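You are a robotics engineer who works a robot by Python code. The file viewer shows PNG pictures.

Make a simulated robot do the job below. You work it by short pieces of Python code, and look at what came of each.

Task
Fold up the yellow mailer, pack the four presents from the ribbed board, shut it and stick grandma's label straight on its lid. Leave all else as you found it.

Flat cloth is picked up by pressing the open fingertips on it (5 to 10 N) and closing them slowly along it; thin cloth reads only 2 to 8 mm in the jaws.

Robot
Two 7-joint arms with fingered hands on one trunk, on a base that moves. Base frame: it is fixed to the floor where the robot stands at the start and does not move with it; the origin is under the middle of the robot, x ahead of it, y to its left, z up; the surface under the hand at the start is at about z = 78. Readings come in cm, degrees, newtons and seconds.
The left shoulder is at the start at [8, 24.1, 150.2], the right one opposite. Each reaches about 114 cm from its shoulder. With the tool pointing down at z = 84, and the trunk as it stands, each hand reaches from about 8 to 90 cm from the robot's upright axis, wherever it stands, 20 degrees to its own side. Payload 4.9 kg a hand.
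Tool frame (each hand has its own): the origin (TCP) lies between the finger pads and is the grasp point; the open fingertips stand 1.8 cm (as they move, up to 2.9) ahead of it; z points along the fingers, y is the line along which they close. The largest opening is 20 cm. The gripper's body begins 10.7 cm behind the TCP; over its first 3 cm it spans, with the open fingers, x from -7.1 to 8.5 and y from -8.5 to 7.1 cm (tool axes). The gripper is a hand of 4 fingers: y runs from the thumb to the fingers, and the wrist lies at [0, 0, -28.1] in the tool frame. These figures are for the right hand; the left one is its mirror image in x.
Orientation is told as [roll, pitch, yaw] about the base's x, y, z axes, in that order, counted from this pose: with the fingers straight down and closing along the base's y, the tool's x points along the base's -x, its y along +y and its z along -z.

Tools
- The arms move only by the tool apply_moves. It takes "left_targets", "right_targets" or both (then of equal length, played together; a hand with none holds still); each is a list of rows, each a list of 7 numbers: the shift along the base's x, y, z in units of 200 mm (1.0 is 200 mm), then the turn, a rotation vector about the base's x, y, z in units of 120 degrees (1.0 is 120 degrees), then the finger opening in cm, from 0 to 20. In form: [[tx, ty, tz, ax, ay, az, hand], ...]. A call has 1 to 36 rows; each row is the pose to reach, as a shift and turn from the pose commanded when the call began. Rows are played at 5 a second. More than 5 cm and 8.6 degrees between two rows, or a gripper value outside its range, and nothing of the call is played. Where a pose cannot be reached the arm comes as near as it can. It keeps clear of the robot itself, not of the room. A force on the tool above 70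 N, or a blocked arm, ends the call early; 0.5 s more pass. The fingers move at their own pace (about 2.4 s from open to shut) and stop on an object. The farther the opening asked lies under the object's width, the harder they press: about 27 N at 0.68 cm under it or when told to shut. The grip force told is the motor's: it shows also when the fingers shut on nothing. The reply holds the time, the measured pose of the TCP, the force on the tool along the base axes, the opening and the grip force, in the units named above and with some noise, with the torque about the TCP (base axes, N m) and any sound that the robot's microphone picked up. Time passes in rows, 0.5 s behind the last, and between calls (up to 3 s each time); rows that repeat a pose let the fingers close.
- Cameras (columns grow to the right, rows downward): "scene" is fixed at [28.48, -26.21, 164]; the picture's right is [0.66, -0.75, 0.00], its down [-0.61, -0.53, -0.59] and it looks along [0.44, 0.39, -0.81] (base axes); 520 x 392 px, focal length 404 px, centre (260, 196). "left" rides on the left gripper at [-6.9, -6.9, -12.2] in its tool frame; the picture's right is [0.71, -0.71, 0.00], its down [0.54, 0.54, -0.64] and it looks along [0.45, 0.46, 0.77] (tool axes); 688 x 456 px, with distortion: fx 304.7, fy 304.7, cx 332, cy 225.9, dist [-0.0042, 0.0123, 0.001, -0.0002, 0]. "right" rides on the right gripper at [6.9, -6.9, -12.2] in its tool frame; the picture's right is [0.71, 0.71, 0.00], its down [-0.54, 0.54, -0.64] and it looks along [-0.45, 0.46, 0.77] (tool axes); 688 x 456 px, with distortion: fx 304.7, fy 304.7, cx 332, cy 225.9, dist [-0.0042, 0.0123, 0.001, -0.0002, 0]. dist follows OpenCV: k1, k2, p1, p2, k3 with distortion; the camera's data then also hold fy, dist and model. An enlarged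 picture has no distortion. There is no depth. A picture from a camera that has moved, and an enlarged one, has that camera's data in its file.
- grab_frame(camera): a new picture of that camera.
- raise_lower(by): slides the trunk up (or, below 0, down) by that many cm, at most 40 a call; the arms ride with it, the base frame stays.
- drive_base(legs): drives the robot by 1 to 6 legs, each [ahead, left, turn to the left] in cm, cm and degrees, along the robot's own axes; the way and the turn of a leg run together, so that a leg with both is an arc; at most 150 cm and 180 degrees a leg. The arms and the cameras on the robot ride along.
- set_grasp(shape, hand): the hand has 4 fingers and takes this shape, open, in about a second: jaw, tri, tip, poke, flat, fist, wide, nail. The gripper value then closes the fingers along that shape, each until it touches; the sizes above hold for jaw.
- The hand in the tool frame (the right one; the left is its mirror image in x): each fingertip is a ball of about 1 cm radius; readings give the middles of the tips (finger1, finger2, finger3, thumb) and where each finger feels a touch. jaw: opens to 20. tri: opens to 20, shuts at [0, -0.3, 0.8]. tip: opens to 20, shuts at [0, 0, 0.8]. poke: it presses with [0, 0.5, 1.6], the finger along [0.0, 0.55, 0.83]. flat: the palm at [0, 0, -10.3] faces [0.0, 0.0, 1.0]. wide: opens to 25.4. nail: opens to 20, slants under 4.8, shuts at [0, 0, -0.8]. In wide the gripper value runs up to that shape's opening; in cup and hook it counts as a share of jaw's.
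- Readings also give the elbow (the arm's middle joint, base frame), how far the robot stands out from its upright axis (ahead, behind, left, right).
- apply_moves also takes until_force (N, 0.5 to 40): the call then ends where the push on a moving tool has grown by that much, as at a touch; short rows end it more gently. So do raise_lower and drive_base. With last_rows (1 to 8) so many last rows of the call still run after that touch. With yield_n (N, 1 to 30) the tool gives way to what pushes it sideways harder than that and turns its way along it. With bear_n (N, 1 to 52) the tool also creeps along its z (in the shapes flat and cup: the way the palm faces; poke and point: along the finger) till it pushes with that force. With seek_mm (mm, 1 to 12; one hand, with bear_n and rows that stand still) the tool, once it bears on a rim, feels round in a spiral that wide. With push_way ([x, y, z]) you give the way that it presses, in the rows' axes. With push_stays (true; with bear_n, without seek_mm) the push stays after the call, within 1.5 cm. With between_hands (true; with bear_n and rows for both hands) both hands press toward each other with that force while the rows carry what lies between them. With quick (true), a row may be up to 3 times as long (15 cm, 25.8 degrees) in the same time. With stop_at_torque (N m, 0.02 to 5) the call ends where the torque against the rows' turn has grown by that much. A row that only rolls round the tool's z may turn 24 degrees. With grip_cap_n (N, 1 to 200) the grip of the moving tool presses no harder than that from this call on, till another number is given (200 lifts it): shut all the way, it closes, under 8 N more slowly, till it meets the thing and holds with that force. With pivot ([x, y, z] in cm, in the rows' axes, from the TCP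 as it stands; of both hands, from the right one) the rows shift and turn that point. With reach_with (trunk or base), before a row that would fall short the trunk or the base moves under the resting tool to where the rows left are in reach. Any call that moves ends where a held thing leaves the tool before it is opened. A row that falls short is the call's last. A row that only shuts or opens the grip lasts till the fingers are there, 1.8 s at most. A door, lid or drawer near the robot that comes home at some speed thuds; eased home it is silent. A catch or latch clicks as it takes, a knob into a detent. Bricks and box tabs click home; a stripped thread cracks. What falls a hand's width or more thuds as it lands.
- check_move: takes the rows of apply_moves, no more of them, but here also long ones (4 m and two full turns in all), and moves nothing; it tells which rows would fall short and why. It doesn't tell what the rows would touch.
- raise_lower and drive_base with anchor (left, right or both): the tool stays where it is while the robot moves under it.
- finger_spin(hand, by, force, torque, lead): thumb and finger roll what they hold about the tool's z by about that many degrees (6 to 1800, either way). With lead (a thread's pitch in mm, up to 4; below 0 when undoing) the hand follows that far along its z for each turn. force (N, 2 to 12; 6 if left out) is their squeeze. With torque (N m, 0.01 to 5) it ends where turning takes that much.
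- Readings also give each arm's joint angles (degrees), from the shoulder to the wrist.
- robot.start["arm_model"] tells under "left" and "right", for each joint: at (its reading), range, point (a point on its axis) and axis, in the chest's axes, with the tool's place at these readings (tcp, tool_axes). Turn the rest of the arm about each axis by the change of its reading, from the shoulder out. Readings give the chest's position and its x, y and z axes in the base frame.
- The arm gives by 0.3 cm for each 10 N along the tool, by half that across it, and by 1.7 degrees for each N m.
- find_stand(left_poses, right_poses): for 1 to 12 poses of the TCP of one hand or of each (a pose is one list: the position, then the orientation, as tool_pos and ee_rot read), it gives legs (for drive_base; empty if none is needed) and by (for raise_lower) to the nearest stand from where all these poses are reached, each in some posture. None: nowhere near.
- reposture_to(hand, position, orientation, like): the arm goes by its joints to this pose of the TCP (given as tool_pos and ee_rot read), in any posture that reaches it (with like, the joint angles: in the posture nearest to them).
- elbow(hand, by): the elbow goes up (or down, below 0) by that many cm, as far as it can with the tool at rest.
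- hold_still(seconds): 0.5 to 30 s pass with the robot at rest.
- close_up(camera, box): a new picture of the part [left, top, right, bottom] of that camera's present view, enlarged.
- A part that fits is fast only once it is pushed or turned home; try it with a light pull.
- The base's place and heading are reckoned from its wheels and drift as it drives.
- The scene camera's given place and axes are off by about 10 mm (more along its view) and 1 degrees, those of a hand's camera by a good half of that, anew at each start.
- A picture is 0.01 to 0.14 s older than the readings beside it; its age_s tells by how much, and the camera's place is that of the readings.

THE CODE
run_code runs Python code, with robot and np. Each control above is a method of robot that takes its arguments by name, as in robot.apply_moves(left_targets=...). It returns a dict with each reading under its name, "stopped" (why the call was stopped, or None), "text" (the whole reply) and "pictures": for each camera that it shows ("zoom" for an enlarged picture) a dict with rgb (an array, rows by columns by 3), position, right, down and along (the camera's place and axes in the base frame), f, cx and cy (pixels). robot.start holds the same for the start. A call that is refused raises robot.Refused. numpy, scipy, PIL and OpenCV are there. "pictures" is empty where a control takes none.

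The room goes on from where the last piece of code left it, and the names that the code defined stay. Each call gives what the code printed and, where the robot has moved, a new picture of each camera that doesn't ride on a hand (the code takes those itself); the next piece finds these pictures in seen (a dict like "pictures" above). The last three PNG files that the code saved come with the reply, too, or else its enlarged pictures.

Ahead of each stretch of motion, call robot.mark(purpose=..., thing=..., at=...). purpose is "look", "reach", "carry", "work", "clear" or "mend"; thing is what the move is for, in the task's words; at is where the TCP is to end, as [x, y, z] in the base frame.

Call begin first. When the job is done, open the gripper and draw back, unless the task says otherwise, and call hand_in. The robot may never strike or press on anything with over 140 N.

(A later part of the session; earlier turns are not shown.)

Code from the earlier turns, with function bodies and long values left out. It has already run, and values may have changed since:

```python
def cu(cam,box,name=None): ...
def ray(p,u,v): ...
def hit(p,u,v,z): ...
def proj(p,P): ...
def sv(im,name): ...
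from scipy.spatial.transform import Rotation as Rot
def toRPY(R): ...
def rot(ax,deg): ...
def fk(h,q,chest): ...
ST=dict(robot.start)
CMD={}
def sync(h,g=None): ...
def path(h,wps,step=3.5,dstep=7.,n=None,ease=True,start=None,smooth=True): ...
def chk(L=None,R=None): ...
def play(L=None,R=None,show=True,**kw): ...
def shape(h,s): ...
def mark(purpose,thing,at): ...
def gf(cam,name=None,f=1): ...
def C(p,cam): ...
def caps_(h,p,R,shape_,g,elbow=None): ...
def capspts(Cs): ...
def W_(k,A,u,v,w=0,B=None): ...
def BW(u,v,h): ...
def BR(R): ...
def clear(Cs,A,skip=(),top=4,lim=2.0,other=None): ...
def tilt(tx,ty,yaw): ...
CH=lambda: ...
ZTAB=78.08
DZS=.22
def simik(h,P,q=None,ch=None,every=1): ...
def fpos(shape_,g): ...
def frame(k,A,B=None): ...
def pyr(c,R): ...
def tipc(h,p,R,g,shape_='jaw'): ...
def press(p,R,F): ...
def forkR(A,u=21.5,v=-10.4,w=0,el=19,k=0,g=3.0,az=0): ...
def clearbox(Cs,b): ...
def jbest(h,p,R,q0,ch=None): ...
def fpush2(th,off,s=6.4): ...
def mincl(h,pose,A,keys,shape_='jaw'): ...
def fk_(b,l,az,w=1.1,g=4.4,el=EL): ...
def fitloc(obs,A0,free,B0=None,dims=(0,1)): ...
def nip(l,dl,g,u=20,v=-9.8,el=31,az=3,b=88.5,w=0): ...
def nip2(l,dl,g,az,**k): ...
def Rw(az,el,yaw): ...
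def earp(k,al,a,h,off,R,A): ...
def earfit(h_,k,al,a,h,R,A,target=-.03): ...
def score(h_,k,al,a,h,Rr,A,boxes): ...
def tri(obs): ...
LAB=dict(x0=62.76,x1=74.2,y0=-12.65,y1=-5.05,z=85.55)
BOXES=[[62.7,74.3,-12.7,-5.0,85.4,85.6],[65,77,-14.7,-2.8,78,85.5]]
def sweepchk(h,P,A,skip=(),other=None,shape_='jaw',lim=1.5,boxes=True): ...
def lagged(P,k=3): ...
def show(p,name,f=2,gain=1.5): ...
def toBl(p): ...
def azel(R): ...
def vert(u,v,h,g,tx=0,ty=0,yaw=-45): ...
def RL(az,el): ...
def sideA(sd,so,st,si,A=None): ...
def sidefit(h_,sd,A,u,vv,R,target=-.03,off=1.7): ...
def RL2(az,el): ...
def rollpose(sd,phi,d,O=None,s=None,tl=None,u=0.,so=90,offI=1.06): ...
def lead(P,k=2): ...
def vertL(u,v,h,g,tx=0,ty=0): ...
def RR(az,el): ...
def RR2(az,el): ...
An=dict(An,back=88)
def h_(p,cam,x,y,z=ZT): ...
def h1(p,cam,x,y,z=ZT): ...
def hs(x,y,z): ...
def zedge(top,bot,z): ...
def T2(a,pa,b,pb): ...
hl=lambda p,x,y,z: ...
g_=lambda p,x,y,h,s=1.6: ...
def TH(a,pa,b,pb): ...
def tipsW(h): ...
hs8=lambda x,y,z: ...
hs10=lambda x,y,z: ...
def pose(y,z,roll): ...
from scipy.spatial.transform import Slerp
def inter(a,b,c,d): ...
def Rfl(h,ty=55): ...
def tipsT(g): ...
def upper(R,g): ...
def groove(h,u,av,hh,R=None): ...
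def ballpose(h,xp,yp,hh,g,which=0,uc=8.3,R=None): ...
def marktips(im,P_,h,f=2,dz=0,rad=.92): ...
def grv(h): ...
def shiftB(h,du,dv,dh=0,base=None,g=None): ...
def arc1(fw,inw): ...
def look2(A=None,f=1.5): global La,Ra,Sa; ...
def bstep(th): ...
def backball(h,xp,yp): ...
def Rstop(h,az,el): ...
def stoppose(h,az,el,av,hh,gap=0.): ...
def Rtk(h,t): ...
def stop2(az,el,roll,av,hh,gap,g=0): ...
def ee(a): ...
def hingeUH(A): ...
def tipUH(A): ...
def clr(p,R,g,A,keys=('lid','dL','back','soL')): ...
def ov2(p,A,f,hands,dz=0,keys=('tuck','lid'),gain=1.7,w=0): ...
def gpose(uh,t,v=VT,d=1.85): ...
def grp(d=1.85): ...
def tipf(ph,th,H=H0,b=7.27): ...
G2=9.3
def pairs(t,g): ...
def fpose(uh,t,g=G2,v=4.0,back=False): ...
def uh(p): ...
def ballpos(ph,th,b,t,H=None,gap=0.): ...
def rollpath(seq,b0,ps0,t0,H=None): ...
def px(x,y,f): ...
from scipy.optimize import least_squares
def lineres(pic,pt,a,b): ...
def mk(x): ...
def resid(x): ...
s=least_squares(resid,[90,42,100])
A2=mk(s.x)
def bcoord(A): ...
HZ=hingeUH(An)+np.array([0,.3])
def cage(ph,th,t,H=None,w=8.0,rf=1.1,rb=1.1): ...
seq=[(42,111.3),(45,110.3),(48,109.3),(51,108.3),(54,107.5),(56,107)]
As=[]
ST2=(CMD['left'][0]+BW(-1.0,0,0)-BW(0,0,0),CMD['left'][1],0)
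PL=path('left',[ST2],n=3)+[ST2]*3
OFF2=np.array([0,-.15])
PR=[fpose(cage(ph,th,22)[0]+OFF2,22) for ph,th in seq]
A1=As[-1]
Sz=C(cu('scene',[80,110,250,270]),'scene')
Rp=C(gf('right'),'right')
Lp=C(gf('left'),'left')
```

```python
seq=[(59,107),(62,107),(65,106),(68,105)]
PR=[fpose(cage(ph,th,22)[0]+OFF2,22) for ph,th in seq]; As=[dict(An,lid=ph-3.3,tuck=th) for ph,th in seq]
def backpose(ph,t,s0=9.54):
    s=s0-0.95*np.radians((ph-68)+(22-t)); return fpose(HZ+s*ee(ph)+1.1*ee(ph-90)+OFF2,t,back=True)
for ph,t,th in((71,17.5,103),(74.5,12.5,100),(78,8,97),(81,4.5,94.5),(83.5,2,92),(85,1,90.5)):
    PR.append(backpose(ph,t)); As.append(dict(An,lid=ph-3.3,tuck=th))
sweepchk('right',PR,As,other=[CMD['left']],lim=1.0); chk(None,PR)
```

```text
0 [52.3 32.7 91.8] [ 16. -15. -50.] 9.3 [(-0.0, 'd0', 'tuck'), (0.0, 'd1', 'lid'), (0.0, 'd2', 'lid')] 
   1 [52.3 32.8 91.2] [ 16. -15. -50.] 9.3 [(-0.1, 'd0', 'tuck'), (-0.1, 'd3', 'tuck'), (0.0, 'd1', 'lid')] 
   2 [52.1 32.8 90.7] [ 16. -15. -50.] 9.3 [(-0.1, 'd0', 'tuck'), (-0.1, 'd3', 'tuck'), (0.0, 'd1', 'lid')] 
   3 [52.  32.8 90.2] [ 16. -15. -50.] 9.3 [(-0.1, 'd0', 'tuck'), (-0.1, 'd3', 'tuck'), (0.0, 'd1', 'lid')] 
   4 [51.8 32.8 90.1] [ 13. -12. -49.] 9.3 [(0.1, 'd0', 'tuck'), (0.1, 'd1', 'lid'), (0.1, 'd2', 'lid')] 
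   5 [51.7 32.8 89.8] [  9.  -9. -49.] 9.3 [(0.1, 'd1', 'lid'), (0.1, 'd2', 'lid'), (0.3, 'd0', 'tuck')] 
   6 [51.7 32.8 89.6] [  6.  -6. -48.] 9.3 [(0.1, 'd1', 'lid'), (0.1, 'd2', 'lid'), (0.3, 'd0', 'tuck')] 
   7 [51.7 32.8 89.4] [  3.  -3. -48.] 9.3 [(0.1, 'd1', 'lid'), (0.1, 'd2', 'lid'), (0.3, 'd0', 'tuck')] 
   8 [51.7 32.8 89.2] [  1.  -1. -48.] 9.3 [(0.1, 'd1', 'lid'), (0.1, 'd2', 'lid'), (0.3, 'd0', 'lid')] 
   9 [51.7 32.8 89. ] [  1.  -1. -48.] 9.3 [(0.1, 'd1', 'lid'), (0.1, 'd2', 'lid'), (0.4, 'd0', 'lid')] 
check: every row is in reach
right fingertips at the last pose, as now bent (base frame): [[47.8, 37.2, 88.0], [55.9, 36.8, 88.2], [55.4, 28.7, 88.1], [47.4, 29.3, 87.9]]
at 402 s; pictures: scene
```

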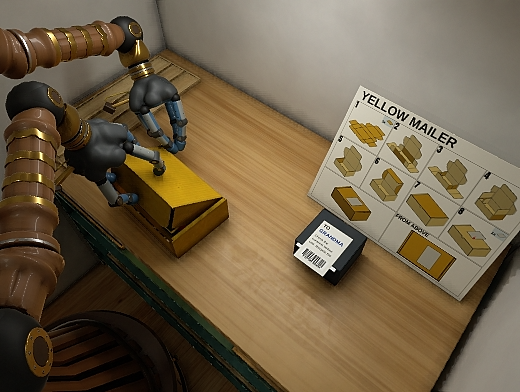

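```python
mark('work','lid of the yellow mailer',PR[-1][0])
r=play(None,PR,until_force=7)
A1=As[-1]
Sz=C(cu('scene',[80,110,250,270]),'scene'); Rp=C(gf('right'),'right'); Lp=C(gf('left'),'left')
ov2(Sz,A1,2,[],dz=DZS,gain=1.5,keys=('lid','front'),w=-.14).save('a.png'); ov2(Rp,A1,1.5,[],keys=('lid','front'),gain=1.8,dz=.3,w=-.14).save('b.png');ov2(Lp,A1,1.5,[],keys=('lid','back','soL'),dz=.3,w=-.14,gain=1.2).save('c.png')
```

```text
t 404.0 stopped: None | right_touch: [-, [0.65, 5.62, 2.01], -, -] / right joints allow a turn about the tool's z of: [170.0, -160.0]
   L [68.02, 38.19, 85.43] [28.7, -26.1, -157.0] F [0.1, 0.6, 0.1] op 0.0 gf 26.7 q [-16, 24, 32, 47, 21, -87, -77] el [36, 50, 126]
   R [51.56, 33.06, 88.89] [1.0, -0.6, -48.6] F [0.5, 0.3, 1.5] op 9.2 gf 0.2 q [-82, 0, 44, 90, 0, -89, -3] el [18, 7, 122]
at 404 s; pictures: scene, a.png, b.png, c.png
```

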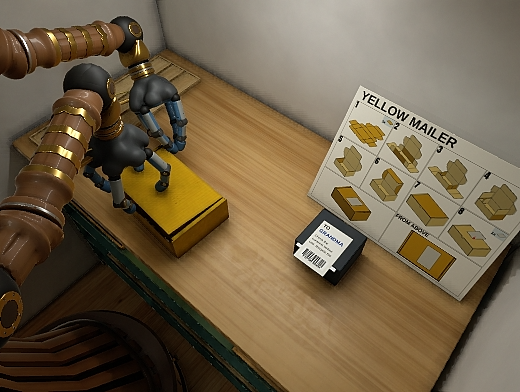

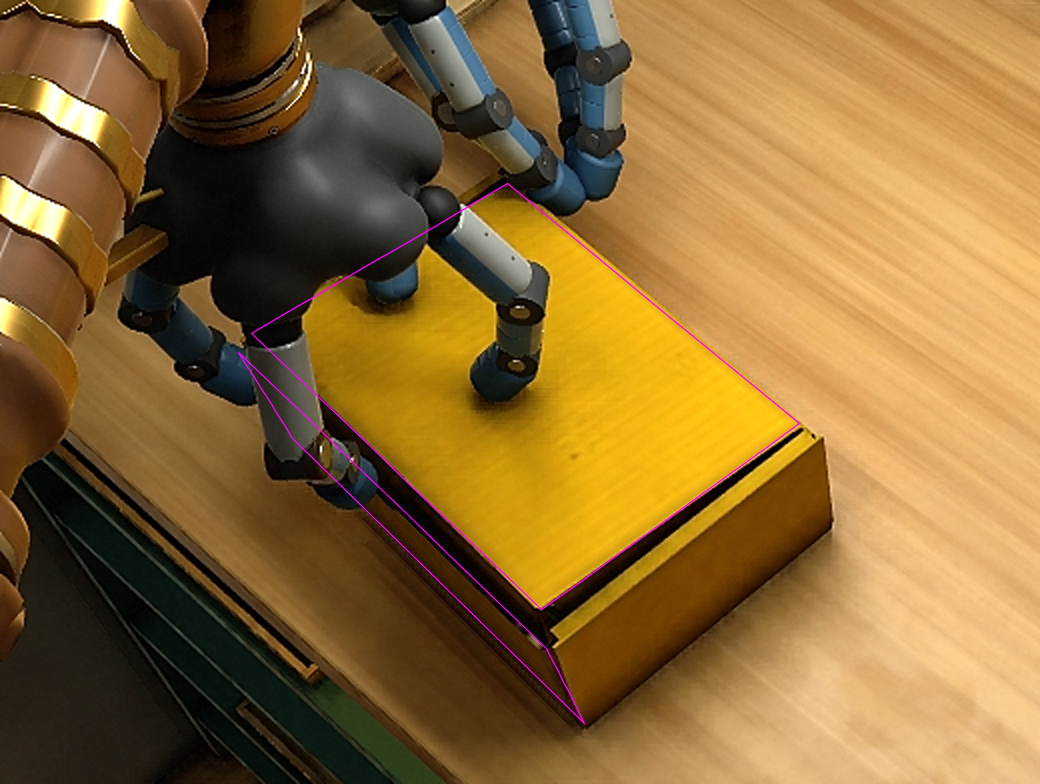

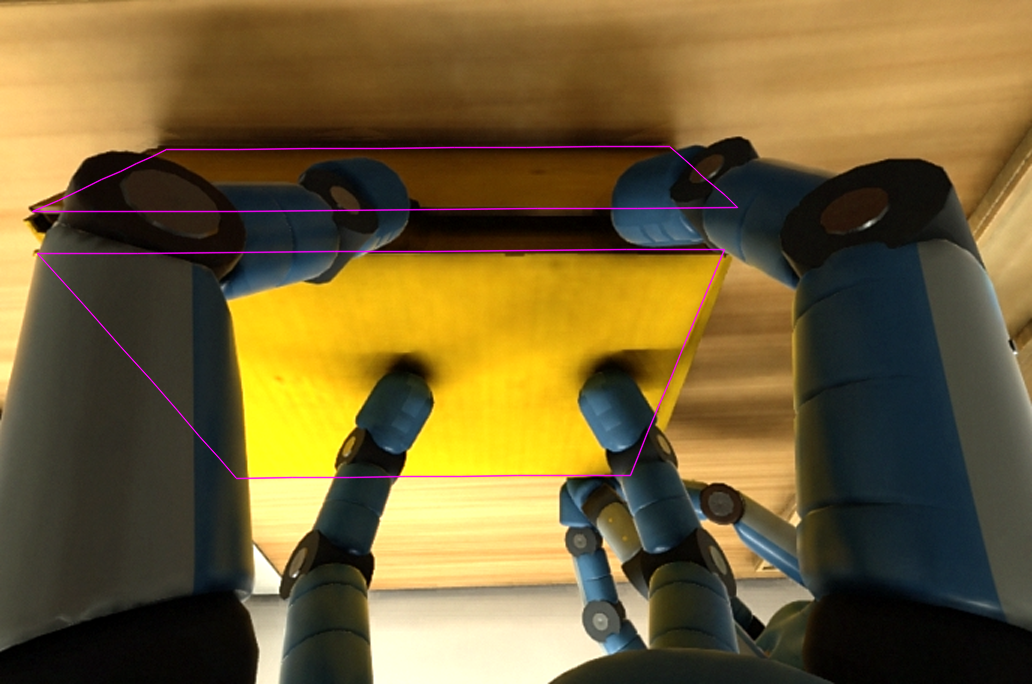

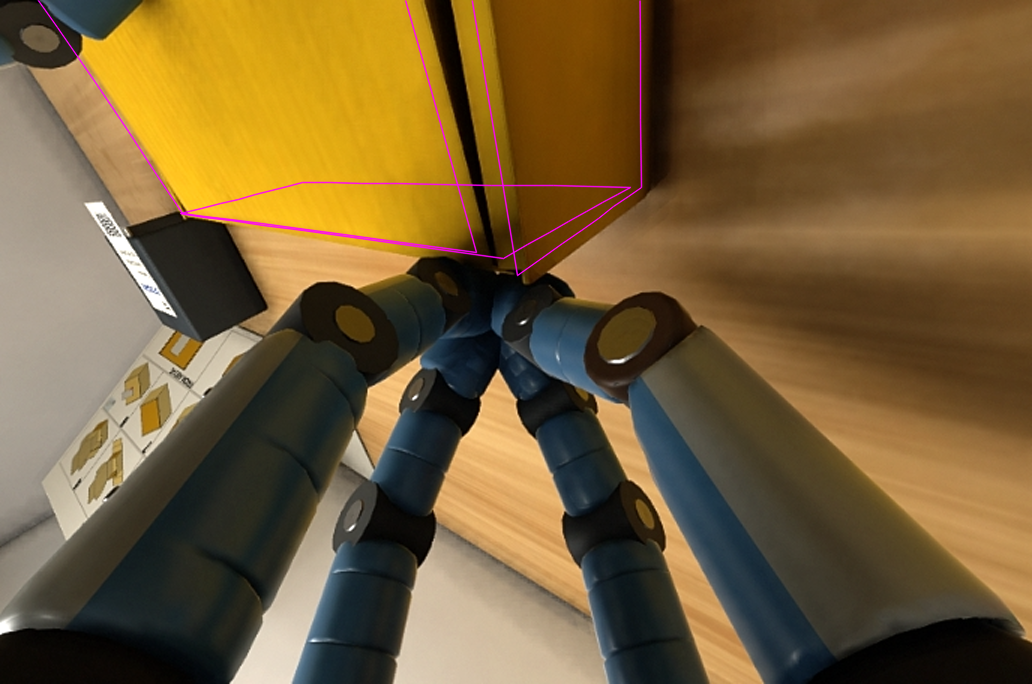

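```python
PR=[backpose(ph,t) for ph,t in((87,-.5),(89,-2),(90.5,-3),(92,-4),(93.5,-4.5))]
mark('work','lid of the yellow mailer',PR[-1][0])
r=play(None,PR,until_force=6)
print([l for l in r['text'].split('\n') if 'sound' in l])
Sz=C(cu('scene',[80,110,250,270]),'scene'); Rp=C(gf('right'),'right'); Lp=C(gf('left'),'left')
A1=dict(An,lid=88,tuck=88)
ov2(Sz,A1,2,[],dz=DZS,gain=1.5,keys=('lid','front'),w=-.14).save('a.png'); ov2(Rp,A1,1.5,[],keys=('lid','front'),gain=1.8,dz=.3,w=-.14).save('b.png');ov2(Lp,A1,1.5,[],keys=('lid','back','soL'),dz=.3,w=-.14,gain=1.2).save('c.png')
print([toBl(T).round(2) for T in tipsW('right')])
```

```text
t 405.5 stopped: None | right_touch: [-, [-0.61, 5.62, 1.88], [-5.63, 0.49, 2.08], -] / right joints allow a turn about the tool's z of: [180.0, -160.0]
   L [67.99, 38.2, 85.43] [28.7, -26.1, -157.0] F [0.5, -0.1, -0.7] op 0.0 gf 26.9 q [-16, 24, 32, 47, 21, -87, -77] el [36, 50, 127]
   R [51.72, 32.93, 88.0] [-2.9, 2.7, -48.5] F [0.2, -0.7, 5.7] op 9.17 gf 0.1 q [-79, 4, 46, 86, 0, -91, -8] el [19, 10, 122]
[]
[array([-9.35,  8.1 ,  9.35]), array([-1.38,  8.03,  8.78]), array([-1.45,  0.09,  8.87]), array([-9.39,  0.21,  9.3 ])]
at 406 s; pictures: scene, a.png, b.png, c.png
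```

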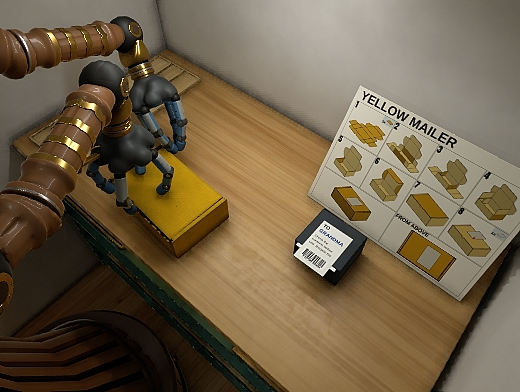

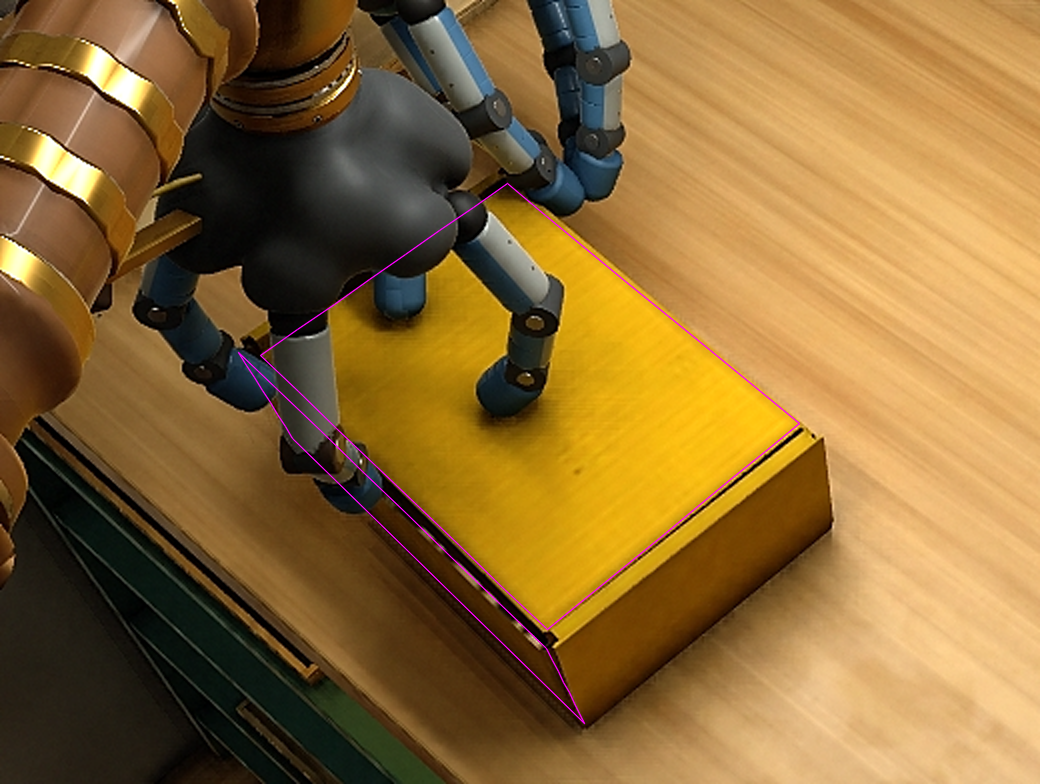

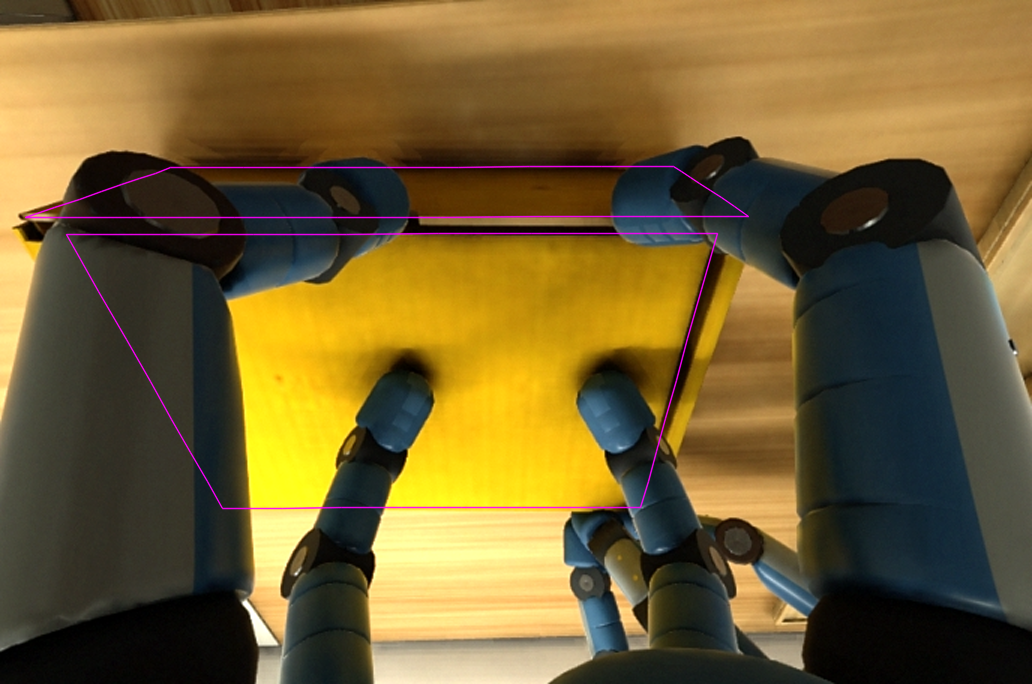

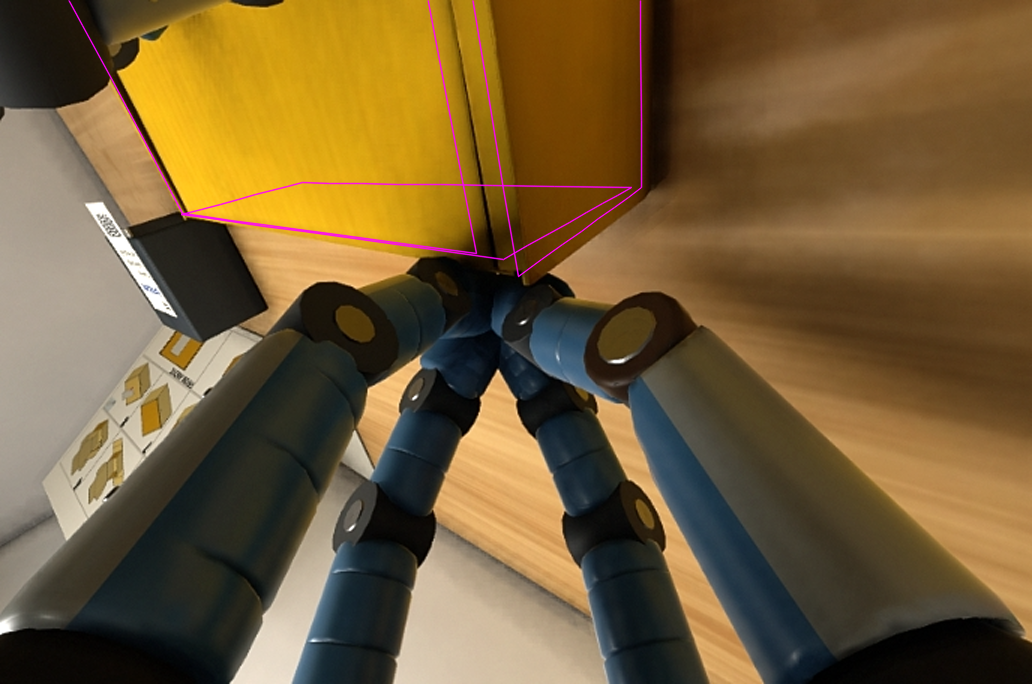

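```python
An.update(lid=88,tuck=88)
Zl=C(cu('scene',[275,195,385,295]),'scene'); show(Zl,'a.png',2)
Zc=cu('scene',[385,215,465,290]); show(Zc,'b.png',2)
Ll=C(cu('left',[30,110,210,240]),'left'); show(Ll,'c.png',1.5)
print(LAB); print(BOXES)
```

```text
{'x0': 62.76, 'x1': 74.2, 'y0': -12.65, 'y1': -5.05, 'z': 85.55}
[[62.7, 74.3, -12.7, -5.0, 85.4, 85.6], [65, 77, -14.7, -2.8, 78, 85.5]]
at 406 s; pictures: a.png, b.png, c.png
```

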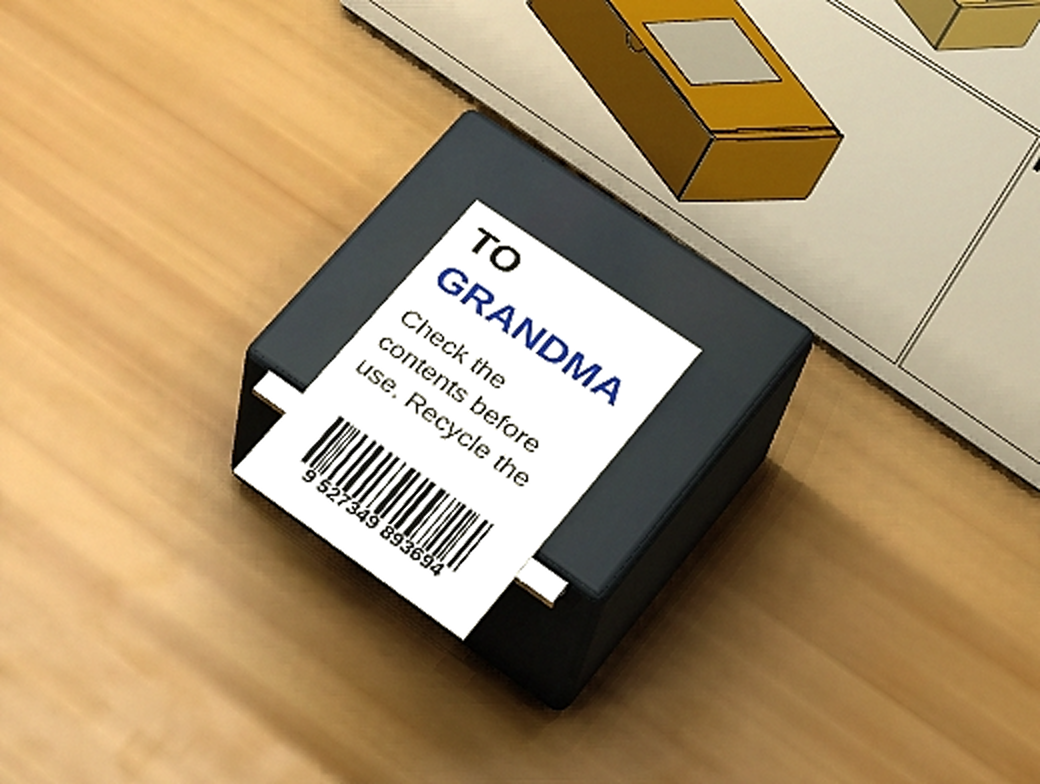

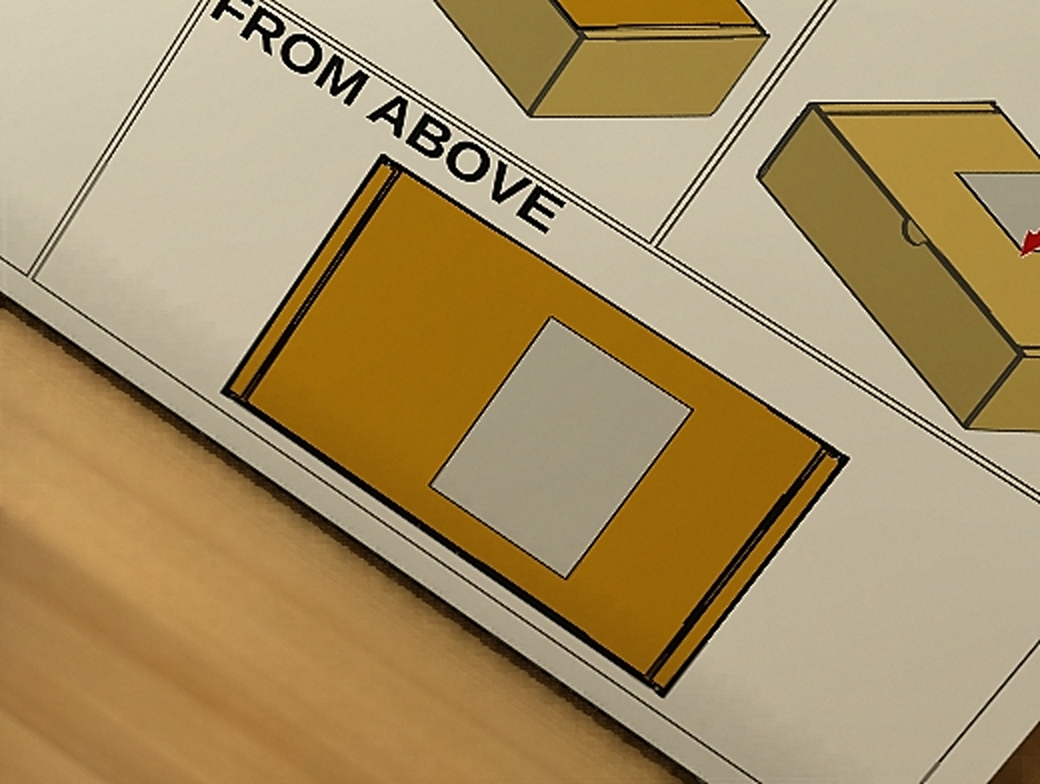

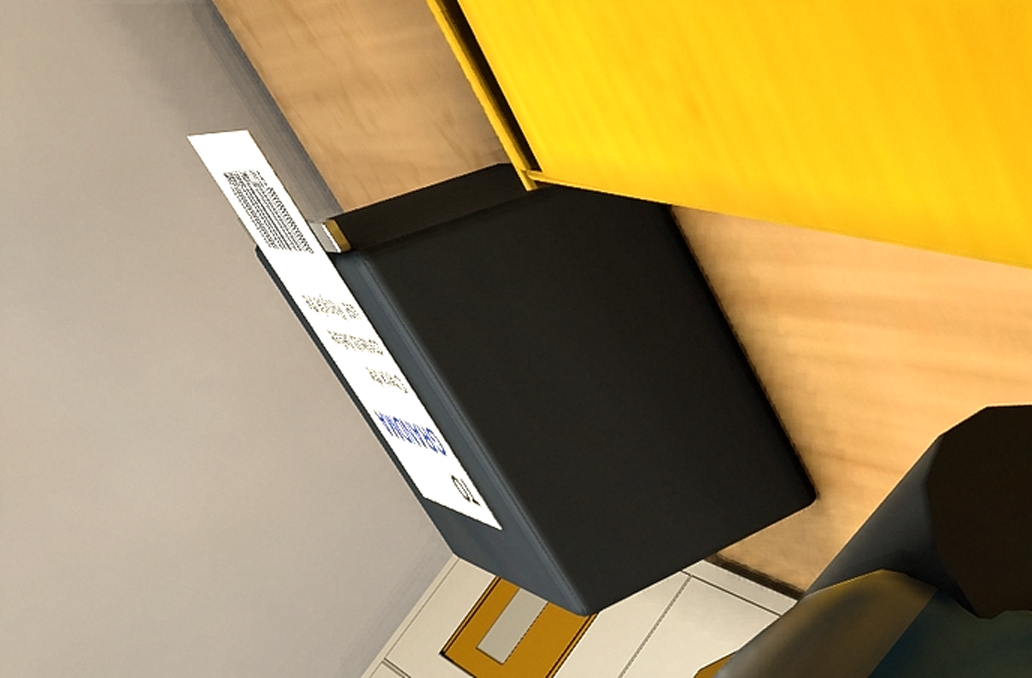

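```python
import cv2
src=np.float32([[380,154],[851,458],[664,698],[220,393]]); dst=np.float32([[8.06,12.43],[8.06,-12.43],[-8.06,-12.43],[-8.06,12.43]])
Hm=cv2.getPerspectiveTransform(src,dst)
lab=cv2.perspectiveTransform(np.float32([[[552,316],[694,409],[566,579],[429,486]]]),Hm)[0]; print(lab.round(2),lab.mean(0))
# label corners: back-left, back-right, front-right, front-left
sp=[(477,199),(702,350),(465,640),(231,471)]; lp=[(501,528),(423,497),(187,135),(248,130)]
def tri2(p1,a,p2,b,dz2=0):
    o1,d1=ray(p1,*a); o2,d2=ray(p2,*b); t=np.linalg.lstsq(np.c_[d1,-d2],o2-o1,rcond=None)[0]; A_,B_=o1+t[0]*d1,o2+t[1]*d2; return A_,np.linalg.norm(A_-B_)
for a,b in zip(sp,lp):
    P_,e=tri2(Zl,px(*a,2),Ll,px(*b,1.5)); print(P_.round(2),round(e,2), np.round(hit(Zl,*px(*a,2),85.77),2))
for nm,a in(('bar R top front',(553,603)),('bar R top back',(568,585)),('bar L front',(252,392)),('disp FR',(597,598)),('disp FL',(246,352))): print(nm,np.round(hit(Zl,*px(*a,2),85.6),2))
print(tri2(Zl,px(252,392,2),Ll,px(337,251,1.5)),tri2(Zl,px(246,352,2),Ll,px(366,258,1.5)))
```

```text
[[ 5.79  1.71]
 [ 5.77 -5.8 ]
 [-5.69 -5.77]
 [-5.7   1.77]] [ 0.04178727 -2.0264754 ]
[74.29 -4.91 85.66] 0.06 [74.22 -4.94 85.77]
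[ 74.3  -12.56  85.64] 0.13 [ 74.22 -12.58  85.77]
[ 62.87 -12.65  85.63] 0.04 [ 62.81 -12.67  85.77]
[62.79 -4.92 85.61] 0.13 [62.71 -4.97 85.77]
bar R top front [ 65.27 -13.79  85.6 ]
bar R top back [ 65.96 -13.8   85.6 ]
bar L front [65.09 -3.86 85.6 ]
disp FR [ 66.15 -14.59  85.6 ]
disp FL [65.99 -2.95 85.6 ]
(array([65.25787817, -3.75778395, 85.26130236]), np.float64(0.8807058323982675)) (array([66.15633065, -2.8480341 , 85.25921315]), np.float64(0.18909804863037272))
at 406 s; pictures: none, as the robot has not moved
```

```python
print(np.round(fpos('tip',0)[1],2),np.round(fpos('tip',3)[1],2),np.round(fpos('tip',0)[0],2))
R0=np.array([[0,-1,0],[0,0,-1],[1,0,0]],float).T   # columns: tool x=-y, tool y=-z, tool z=+x (thumb up)
def Rlab(tau,yaw=0,hd=0): return rot('z',hd+1e-9)@rot('y',tau+1e-9)@rot('z',yaw+1e-9)@R0
def ppose(pt,R,g): return (np.array(pt)-R@np.array([0,0,.87]),R,g)
for tau in(12,16,20,25):
    for g in(0,3,4):
        p,R,g=ppose([64,-8.8,85.6],Rlab(tau),g); Cs=caps_('right',p,R,'tip',g); P_,Rr,N=capspts(Cs); d=np.where(P_[:,0]>40,P_[:,2]-ZTAB-Rr,99)
        print(tau,g,round(d.min(),1),N[d.argmin()],clearbox(Cs,BOXES[1]),end=' | ')
    print()
qR=np.array(ST['right_joint angles']); print(fk('right',qR,CH())[2].round())
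print(toRPY(Rlab(20)))
for nm,pose in(('pick',ppose([64,-8.8,85.6],Rlab(20),3)),('place',ppose(BW(-4.5,-2,11.3),Rlab(20,0,-3),0)),('place35',ppose(BW(-4.5,-2,11.3),Rlab(35,0,-3),0))):
    P=path('right',[(BW(-6,4,15),None,None),pose],step=8,dstep=15)
    print(nm,len(P)); chk(None,P); simik('right',P,every=3)
```

```text
[[  5.6  -11.7 ]
 [  5.11  -5.07]
 [  2.55  -1.8 ]
 [  1.     0.88]] [[  5.6  -11.7 ]
 [  6.6   -5.13]
 [  4.    -1.89]
 [  2.5    0.82]] [[  5.6  -11.7 ]
 [ 10.49  -7.12]
 [ 12.63  -3.5 ]
 [ 14.57  -1.27]]
12 0 2.5 p1 (0.1, 'd1') | 12 3 1.0 p1 (0.5, 'd1') | 12 4 0.7 p1 (0.6, 'd1') | 
16 0 2.9 p1 (0.2, 'd1') | 16 3 1.5 p1 (0.7, 'd1') | 16 4 1.2 p1 (0.8, 'd1') | 
20 0 3.4 p1 (0.2, 'd3') | 20 3 2.1 p1 (0.9, 'd1') | 20 4 1.8 p1 (1.0, 'd1') | 
25 0 4.1 p1 (0.1, 'd3') | 25 3 2.8 p1 (1.1, 'd1') | 25 4 2.5 p1 (1.2, 'd1') | 
[[ 15.   5. 177.]
 [ 15.   5. 166.]
 [ 15.   5. 153.]
 [ 19.  10. 122.]
 [ 30.  17. 117.]
 [ 53.  32. 117.]
 [ 53.  32. 110.]]
[-70.  -0.  90.]
pick 13
check: every row is in reach
right fingertips at the last pose, as now bent (base frame): [[63.8, -14.2, 85.5], [61.9, -8.6, 80.3], [63.8, -3.0, 85.6], [65.8, -8.6, 90.8]]
   0 [51.  32.8 93.1] [-80   3  45  92   0 -98  -8] 0.0 [ 19.   9. 122.]
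   3 [51.2 30.5 93. ] [-83   3  39  90 -19 -99 -27] 0.0 [ 18.  10. 122.]
   6 [52.8 21.5 92.1] [-92 -12  32  93 -35 -92 -44] 0.0 [ 17.  -1. 122.]
   9 [57.   6.8 89.6] [-101  -34   27   91  -47  -75  -48] 0.0 [ 21. -17. 127.]
   12 [63.2 -8.8 85.9] [-107  -46   24   70  -72  -57  -32] 0.0 [ 25. -23. 133.]
   12 [63.2 -8.8 85.9] [-107  -46   24   70  -72  -57  -32] 0.0 [ 25. -23. 133.]
place 13
check: right hand would fall short: row 5, 6, 7, 8, 9, 10, 11, 12, 13 (row 5: the arm would meet the other arm; short by 0.3 cm and 11.0 degrees; another posture of the arm reaches the last pose; with reach_with the robot looks for a place from which the rows are in reach)
right fingertips at the last pose, as now bent (base frame): [[51.7, 21.4, 89.3], [50.1, 27.1, 84.1], [52.3, 32.5, 89.3], [54.0, 26.8, 94.5]]
   0 [51.  32.8 93.1] [-80   3  46  92   0 -98  -8] 0.0 [ 19.   9. 122.]
   3 [51.  32.5 93. ] [-83   5  38  88 -21 -99 -26] 0.0 [ 18.  12. 122.]
   6 [51.1 31.2 92.6] [-90   1  30  84 -41 -94 -44] 0.0 [ 17.   9. 122.]
   9 [51.2 29.1 91.4] [-98  -9  24  81 -56 -85 -57] 0.0 [ 17.   2. 122.]
   12 [51.4 26.8 89.7] [-105  -19   21   79  -67  -76  -64] 0.0 [ 19.  -6. 123.]
   12 [51.4 26.8 89.7] [-105  -19   21   79  -67  -76  -64] 0.0 [ 19.  -6. 123.]
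place35 13
check: right hand would fall short: row 6, 7 (row 6: the arm would meet the other arm; short by 0.2 cm and 6.0 degrees; another posture of the arm reaches the last pose; with reach_with the robot looks for a place from which the rows are in reach)
right fingertips at the last pose, as now bent (base frame): [[51.7, 21.4, 89.3], [48.8, 27.1, 84.7], [52.3, 32.5, 89.4], [55.3, 26.7, 93.9]]
   0 [51.  32.8 93.1] [-80   3  46  92   0 -98  -8] 0.0 [ 19.   9. 122.]
   3 [51.  32.5 93. ] [-82   4  39  90 -16 -99 -29] 0.0 [ 18.  11. 122.]
   6 [51.1 31.2 92.6] [-89  -1  32  89 -32 -94 -51] 0.0 [ 17.   7. 122.]
   9 [51.2 29.1 91.5] [-97 -12  27  91 -42 -83 -68] 0.0 [ 18.  -1. 122.]
   12 [51.5 26.8 89.9] [-105  -23   25   91  -48  -72  -78] 0.0 [ 20.  -9. 124.]
   12 [51.5 26.8 89.9] [-105  -23   25   91  -48  -72  -78] 0.0 [ 20.  -9. 124.]
at 406 s; pictures: scene
```

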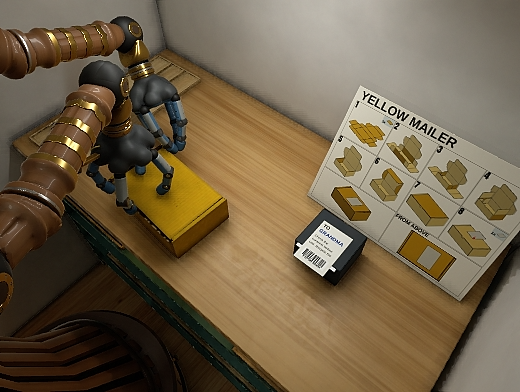

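```python
sync('right',G2); sync('left',0)
d=lambda u,v,h: BW(u,v,h)-BW(0,0,0)
p0=CMD['right'][0]; l0=CMD['left'][0]
PR=[(p0+d(0,0,.6),CMD['right'][1],G2),(p0+d(0,0,1.6),CMD['right'][1],G2),(p0+d(0,-.3,3.2),CMD['right'][1],G2),(p0+d(0,-1.5,5),CMD['right'][1],G2),(p0+d(0,-3.5,6.5),CMD['right'][1],G2),(p0+d(0,-5.5,7.2),CMD['right'][1],G2)]
PL=path('left',[(l0+d(1.5,.8,2.5),None,0),(l0+d(1.5,1.5,8),None,0)],n=6)
print([min(v[0] for v in clr(*p,An).values()) for p in PL]); 
mark('clear','lid of the yellow mailer',PR[-1][0])
r=play(PL,PR)
Sz=C(cu('scene',[80,110,250,270]),'scene'); Rp=C(gf('right'),'right'); Lp=C(gf('left'),'left')
A1=dict(An,lid=86.7,tuck=88)
ov2(Sz,A1,2,[],dz=DZS,gain=1.4,keys=('lid','front'),w=-.14).save('a.png'); show(Rp,'b.png',1.5,1.5); show(Lp,'c.png',1.5,1.2)
```

```text
[1.2, 2.1, 2.76, 3.71, 4.81, 5.9]
t 407.4 stopped: None | left joints allow a turn about the tool's z of: [100.0, -280.0] / right joints allow a turn about the tool's z of: [180.0, -160.0]
   L [69.75, 39.88, 93.51] [28.7, -26.1, -156.9] F [0.2, 0.5, -0.1] op 0.0 gf 26.5 q [-17, 22, 31, 62, 22, -99, -71] el [34, 49, 126]
   R [51.35, 27.39, 95.03] [-3.1, 3.1, -48.4] F [0.2, -0.1, 0.7] op 9.22 gf 0.0 q [-77, -3, 45, 100, 5, -102, -8] el [18, 5, 121]
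at 407 s; pictures: scene, a.png, b.png, c.png
```

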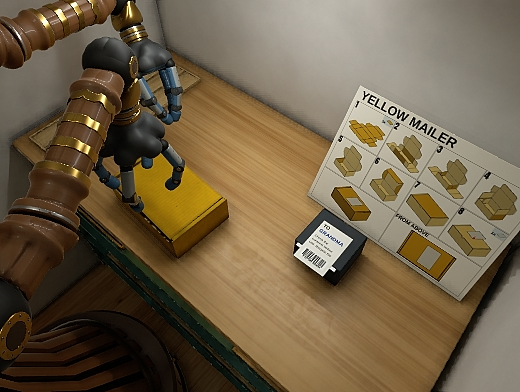

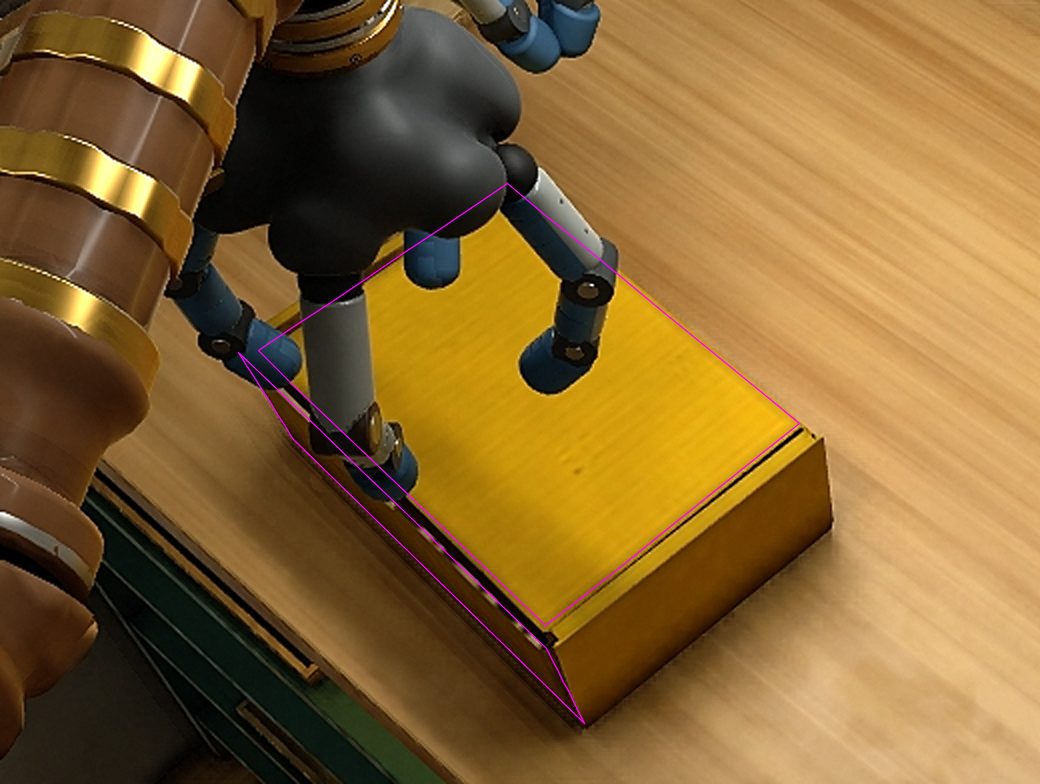

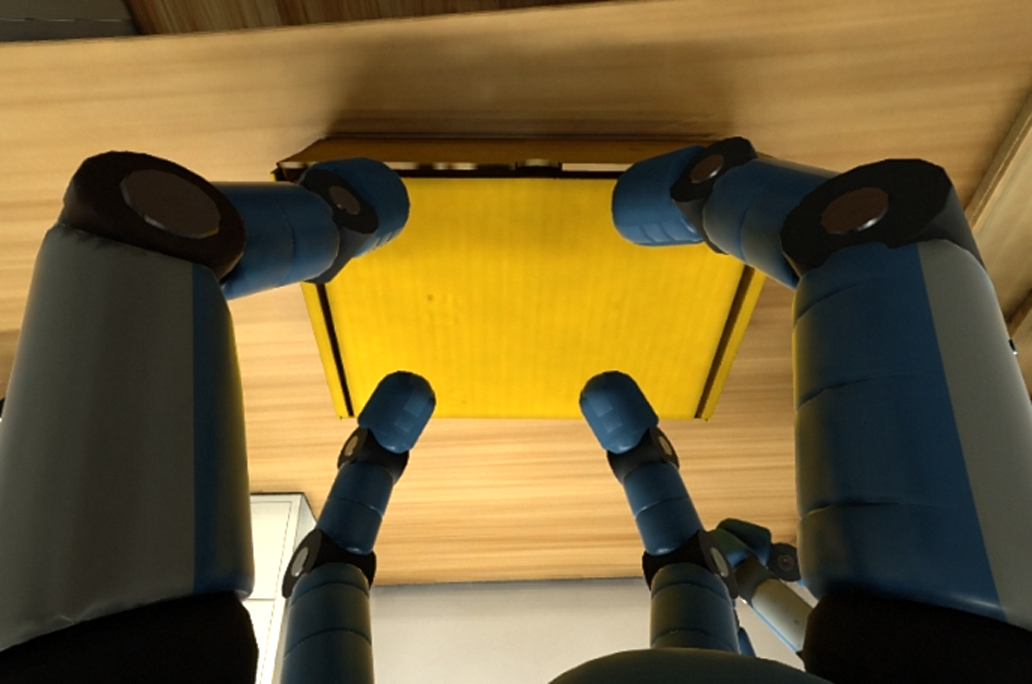

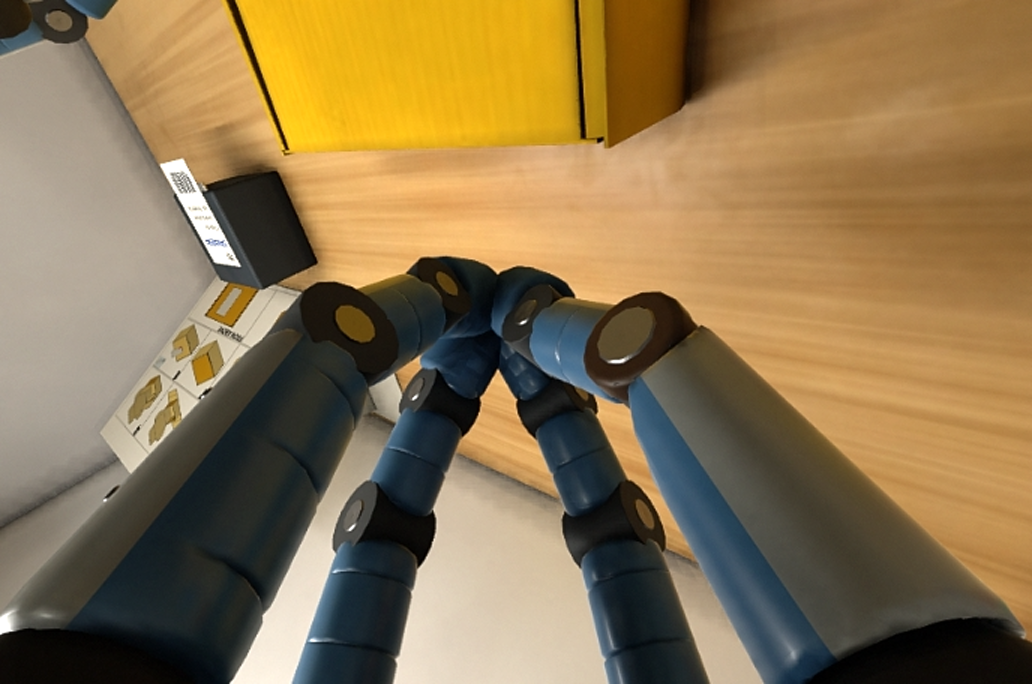

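```python
An.update(lid=87.7,tuck=88)
TAU=20
PICK=ppose([63.95,-8.78,85.6],Rlab(TAU),3.2)
PRE=(PICK[0]-PICK[1]@np.array([0,0,5.0])+np.array([0,0,-1.2]),PICK[1],3.2)
print(PRE[0])
st=[CMD['right'][0],CMD['right'][1],20]
Rs=Slerp([0,1],Rot.from_matrix([CMD['right'][1],PICK[1]]))
PR=path('right',[([52,12,96],Rs(.35).as_matrix(),10),([54,-3,92.5],Rs(.72).as_matrix(),4),PRE],start=st,dstep=8)
RL=BR(tilt(-6,0,135)); GL=4.5
def lpairs(R,g):
    T=tipsT(g)@R.T; ub=BW(1,0,0)-BW(0,0,0); i=np.argsort(T@ub); return T[i[:2]].mean(0),T[i[2:]].mean(0)
def lpose(u,v,h,R=None,g=GL):
    R=RL if R is None else R; return (BW(u,v,h)-lpairs(R,g)[0],R,g)
HOV=lpose(7.5,-2,16.5)
k0=5
PL=[tuple(CMD['left'])]*k0+path('left',[HOV],n=len(PR)-k0)
print(len(PR))
for i,(a,b) in enumerate(zip(PR,PL)):
    Cs=caps_('right',a[0],a[1],'tip',a[2]); CL=caps_('left',b[0],b[1],'jaw',b[2])
    print(i,a[0].round(1),round(a[2],1),clear(Cs,An,top=2,lim=3,other=CL),min(clearbox(Cs,b_) for b_ in BOXES),clear(CL,An,top=1,lim=3))
chk(PL,PR); _=simik('left',PL,every=6)
```

```text
[58.43400432 -8.78       86.40765824]
23
0 [51.4 25.8 95.4] 19.0 [] (20.8, 'd2') []
1 [51.5 24.2 95.6] 18.0 [] (20.6, 'd2') []
2 [51.5 22.5 95.7] 16.9 [] (20.5, 'd2') []
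3 [51.6 20.8 95.8] 15.8 [] (20.5, 'd2') []
4 [51.6 19.  95.9] 14.6 [] (20.5, 'd2') []
5 [51.7 17.1 96. ] 13.4 [] (20.6, 'd2') []
6 [51.8 15.2 96. ] 12.1 [] (20.7, 'd3') []
7 [51.9 13.2 96. ] 10.8 [] (19.4, 'd3') []
8 [52.1 11.1 96. ] 9.6 [] (18.1, 'd3') []
9 [52.2  8.8 95.8] 8.8 [] (16.8, 'd3') []
10 [52.4  6.5 95.5] 8.0 [] (15.5, 'd3') []
11 [52.7  4.2 95. ] 7.1 [] (14.3, 'd3') []
12 [53.   2.  94.4] 6.3 [] (13.1, 'd3') []
13 [53.3 -0.  93.7] 5.5 [] (12.0, 'd3') []
14 [53.7 -1.7 93.1] 4.7 [] (10.5, 'd1') []
15 [54.  -3.1 92.4] 4.0 [] (9.3, 'd1') []
16 [54.5 -4.3 91.7] 3.9 [] (8.3, 'd1') []
17 [55.1 -5.3 90.9] 3.7 [] (7.3, 'd1') []
18 [55.7 -6.3 90.1] 3.6 [] (6.5, 'd1') []
19 [56.3 -7.1 89.2] 3.5 [] (5.6, 'd1') []
20 [57.  -7.7 88.3] 3.4 [] (4.9, 'd1') []
21 [57.7 -8.3 87.3] 3.3 [] (4.0, 'd3') []
22 [58.4 -8.8 86.4] 3.2 [(2.5, 'p1', 'table')] (2.9, 'd3') []
check: every row is in reach
left fingertips at the last pose, as now bent (base frame): [[65.7, 26.8, 94.8], [65.9, 25.4, 94.8], [67.1, 25.2, 95.0], [67.0, 26.5, 94.9]]
right fingertips at the last pose, as now bent (base frame): [[59.2, -14.3, 86.1], [57.3, -8.7, 80.9], [59.2, -3.1, 86.1], [61.2, -8.7, 91.4]]
   0 [69.6 39.6 93.4] [-17  22  32  62  23 -99 -71] 0.0 [ 35.  49. 126.]
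   6 [69.3 38.4 93.6] [-18  21  29  64  21 -99 -75] 0.0 [ 34.  49. 126.]
   12 [68.2 33.7 94.4] [-24  18  19  72  13 -97 -88] 0.0 [ 32.  47. 125.]
   18 [67.  28.6 95.2] [ -30   15    9   80    3  -93 -102] 0.0 [ 29.  46. 124.]
   22 [66.4 26.  95.7] [ -32   13    4   83   -3  -90 -110] 0.0 [ 27.  46. 124.]
at 407 s; pictures: scene
```

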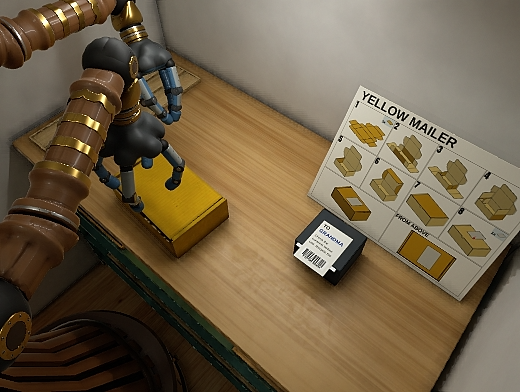

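```python
mark('reach',"grandma's label",PICK[0])
r=shape('right','tip')
print(ST['right_opening'],CMD['right'][2],ST['right_fingertips'])
r=play(PL,PR)
print(ST['right_fingertips'])
Rp=C(gf('right'),'right'); Sz=C(cu('scene',[230,170,390,320]),'scene'); Lp=C(gf('left'),'left')
def ovlab(p,f,corners,hands=('right',),gain=1.2,dz=0):
    im=cv2.resize(np.clip(p['rgb']*float(gain),0,255).astype(np.uint8),None,fx=f,fy=f,interpolation=cv2.INTER_CUBIC)
    for c in corners:
        c=np.array(c,float); pts=np.vstack([np.linspace(a,b,8) for a,b in zip(c,np.roll(c,-1,0))]); uv=proj(p,pts+[0,0,dz])*f+(f-1)/2
        for a,b in zip(uv,uv[1:]):
            if np.abs(np.r_[a,b]).max()<5000: cv2.line(im,tuple(np.round(a).astype(int)),tuple(np.round(b).astype(int)),(255,0,255),1,cv2.LINE_AA)
    for h in hands: marktips(im,p,h,f,dz)
    return im
LC=np.array([[74.29,-4.92,85.64],[74.3,-12.57,85.64],[62.84,-12.62,85.62],[62.8,-4.94,85.62]])
sv(ovlab(Rp,1.5,[LC]),'a.png'); sv(ovlab(Sz,2,[LC]),'b.png'); sv(ovlab(Lp,1.5,[LC]),'c.png')
```

```text
t 408.3 stopped: None | 
   L [69.67, 39.97, 93.72] [28.7, -26.1, -157.0] F [-0.7, -0.1, -0.1] op 0.0 gf 27.3 q [-17, 22, 31, 62, 22, -99, -71] el [34, 49, 126]
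   R [51.34, 27.38, 95.02] [-3.2, 3.0, -48.4] F [-0.2, -0.1, 0.1] op 19.49 gf 0.1 q [-77, -3, 45, 100, 5, -102, -8] el [18, 5, 121]
[[13.89, 0.02, -0.78], [0.01, 10.88, 0.92], [-13.91, -0.02, -0.77], [-0.07, -10.92, 0.92]]
19.49 20 [[13.89, 0.02, -0.78], [0.01, 10.88, 0.92], [-13.91, -0.02, -0.77], [-0.07, -10.92, 0.92]]
t 414.1 stopped: None | left joints allow a turn about the tool's z of: [60.0, -290.0] / right joints allow a turn about the tool's z of: [200.0, -140.0]
   L [66.31, 26.14, 95.81] [-4.1, 4.5, 132.0] F [-0.3, -0.5, -0.5] op 4.53 gf 0.1 q [-32, 12, 3, 84, -3, -90, -110] el [26, 46, 124]
   R [58.61, -8.57, 86.24] [-70.3, -0.1, 89.4] F [-0.2, 0.0, -0.9] op 3.23 gf 0.0 q [-90, -44, 23, 75, -83, -52, -36] el [17, -23, 132]
[[14.44, 0.03, -1.17], [0.02, 2.56, 0.82], [-14.57, -0.01, -1.35], [0.02, -2.45, 0.8]]
at 414 s; pictures: scene, a.png, b.png, c.png
```

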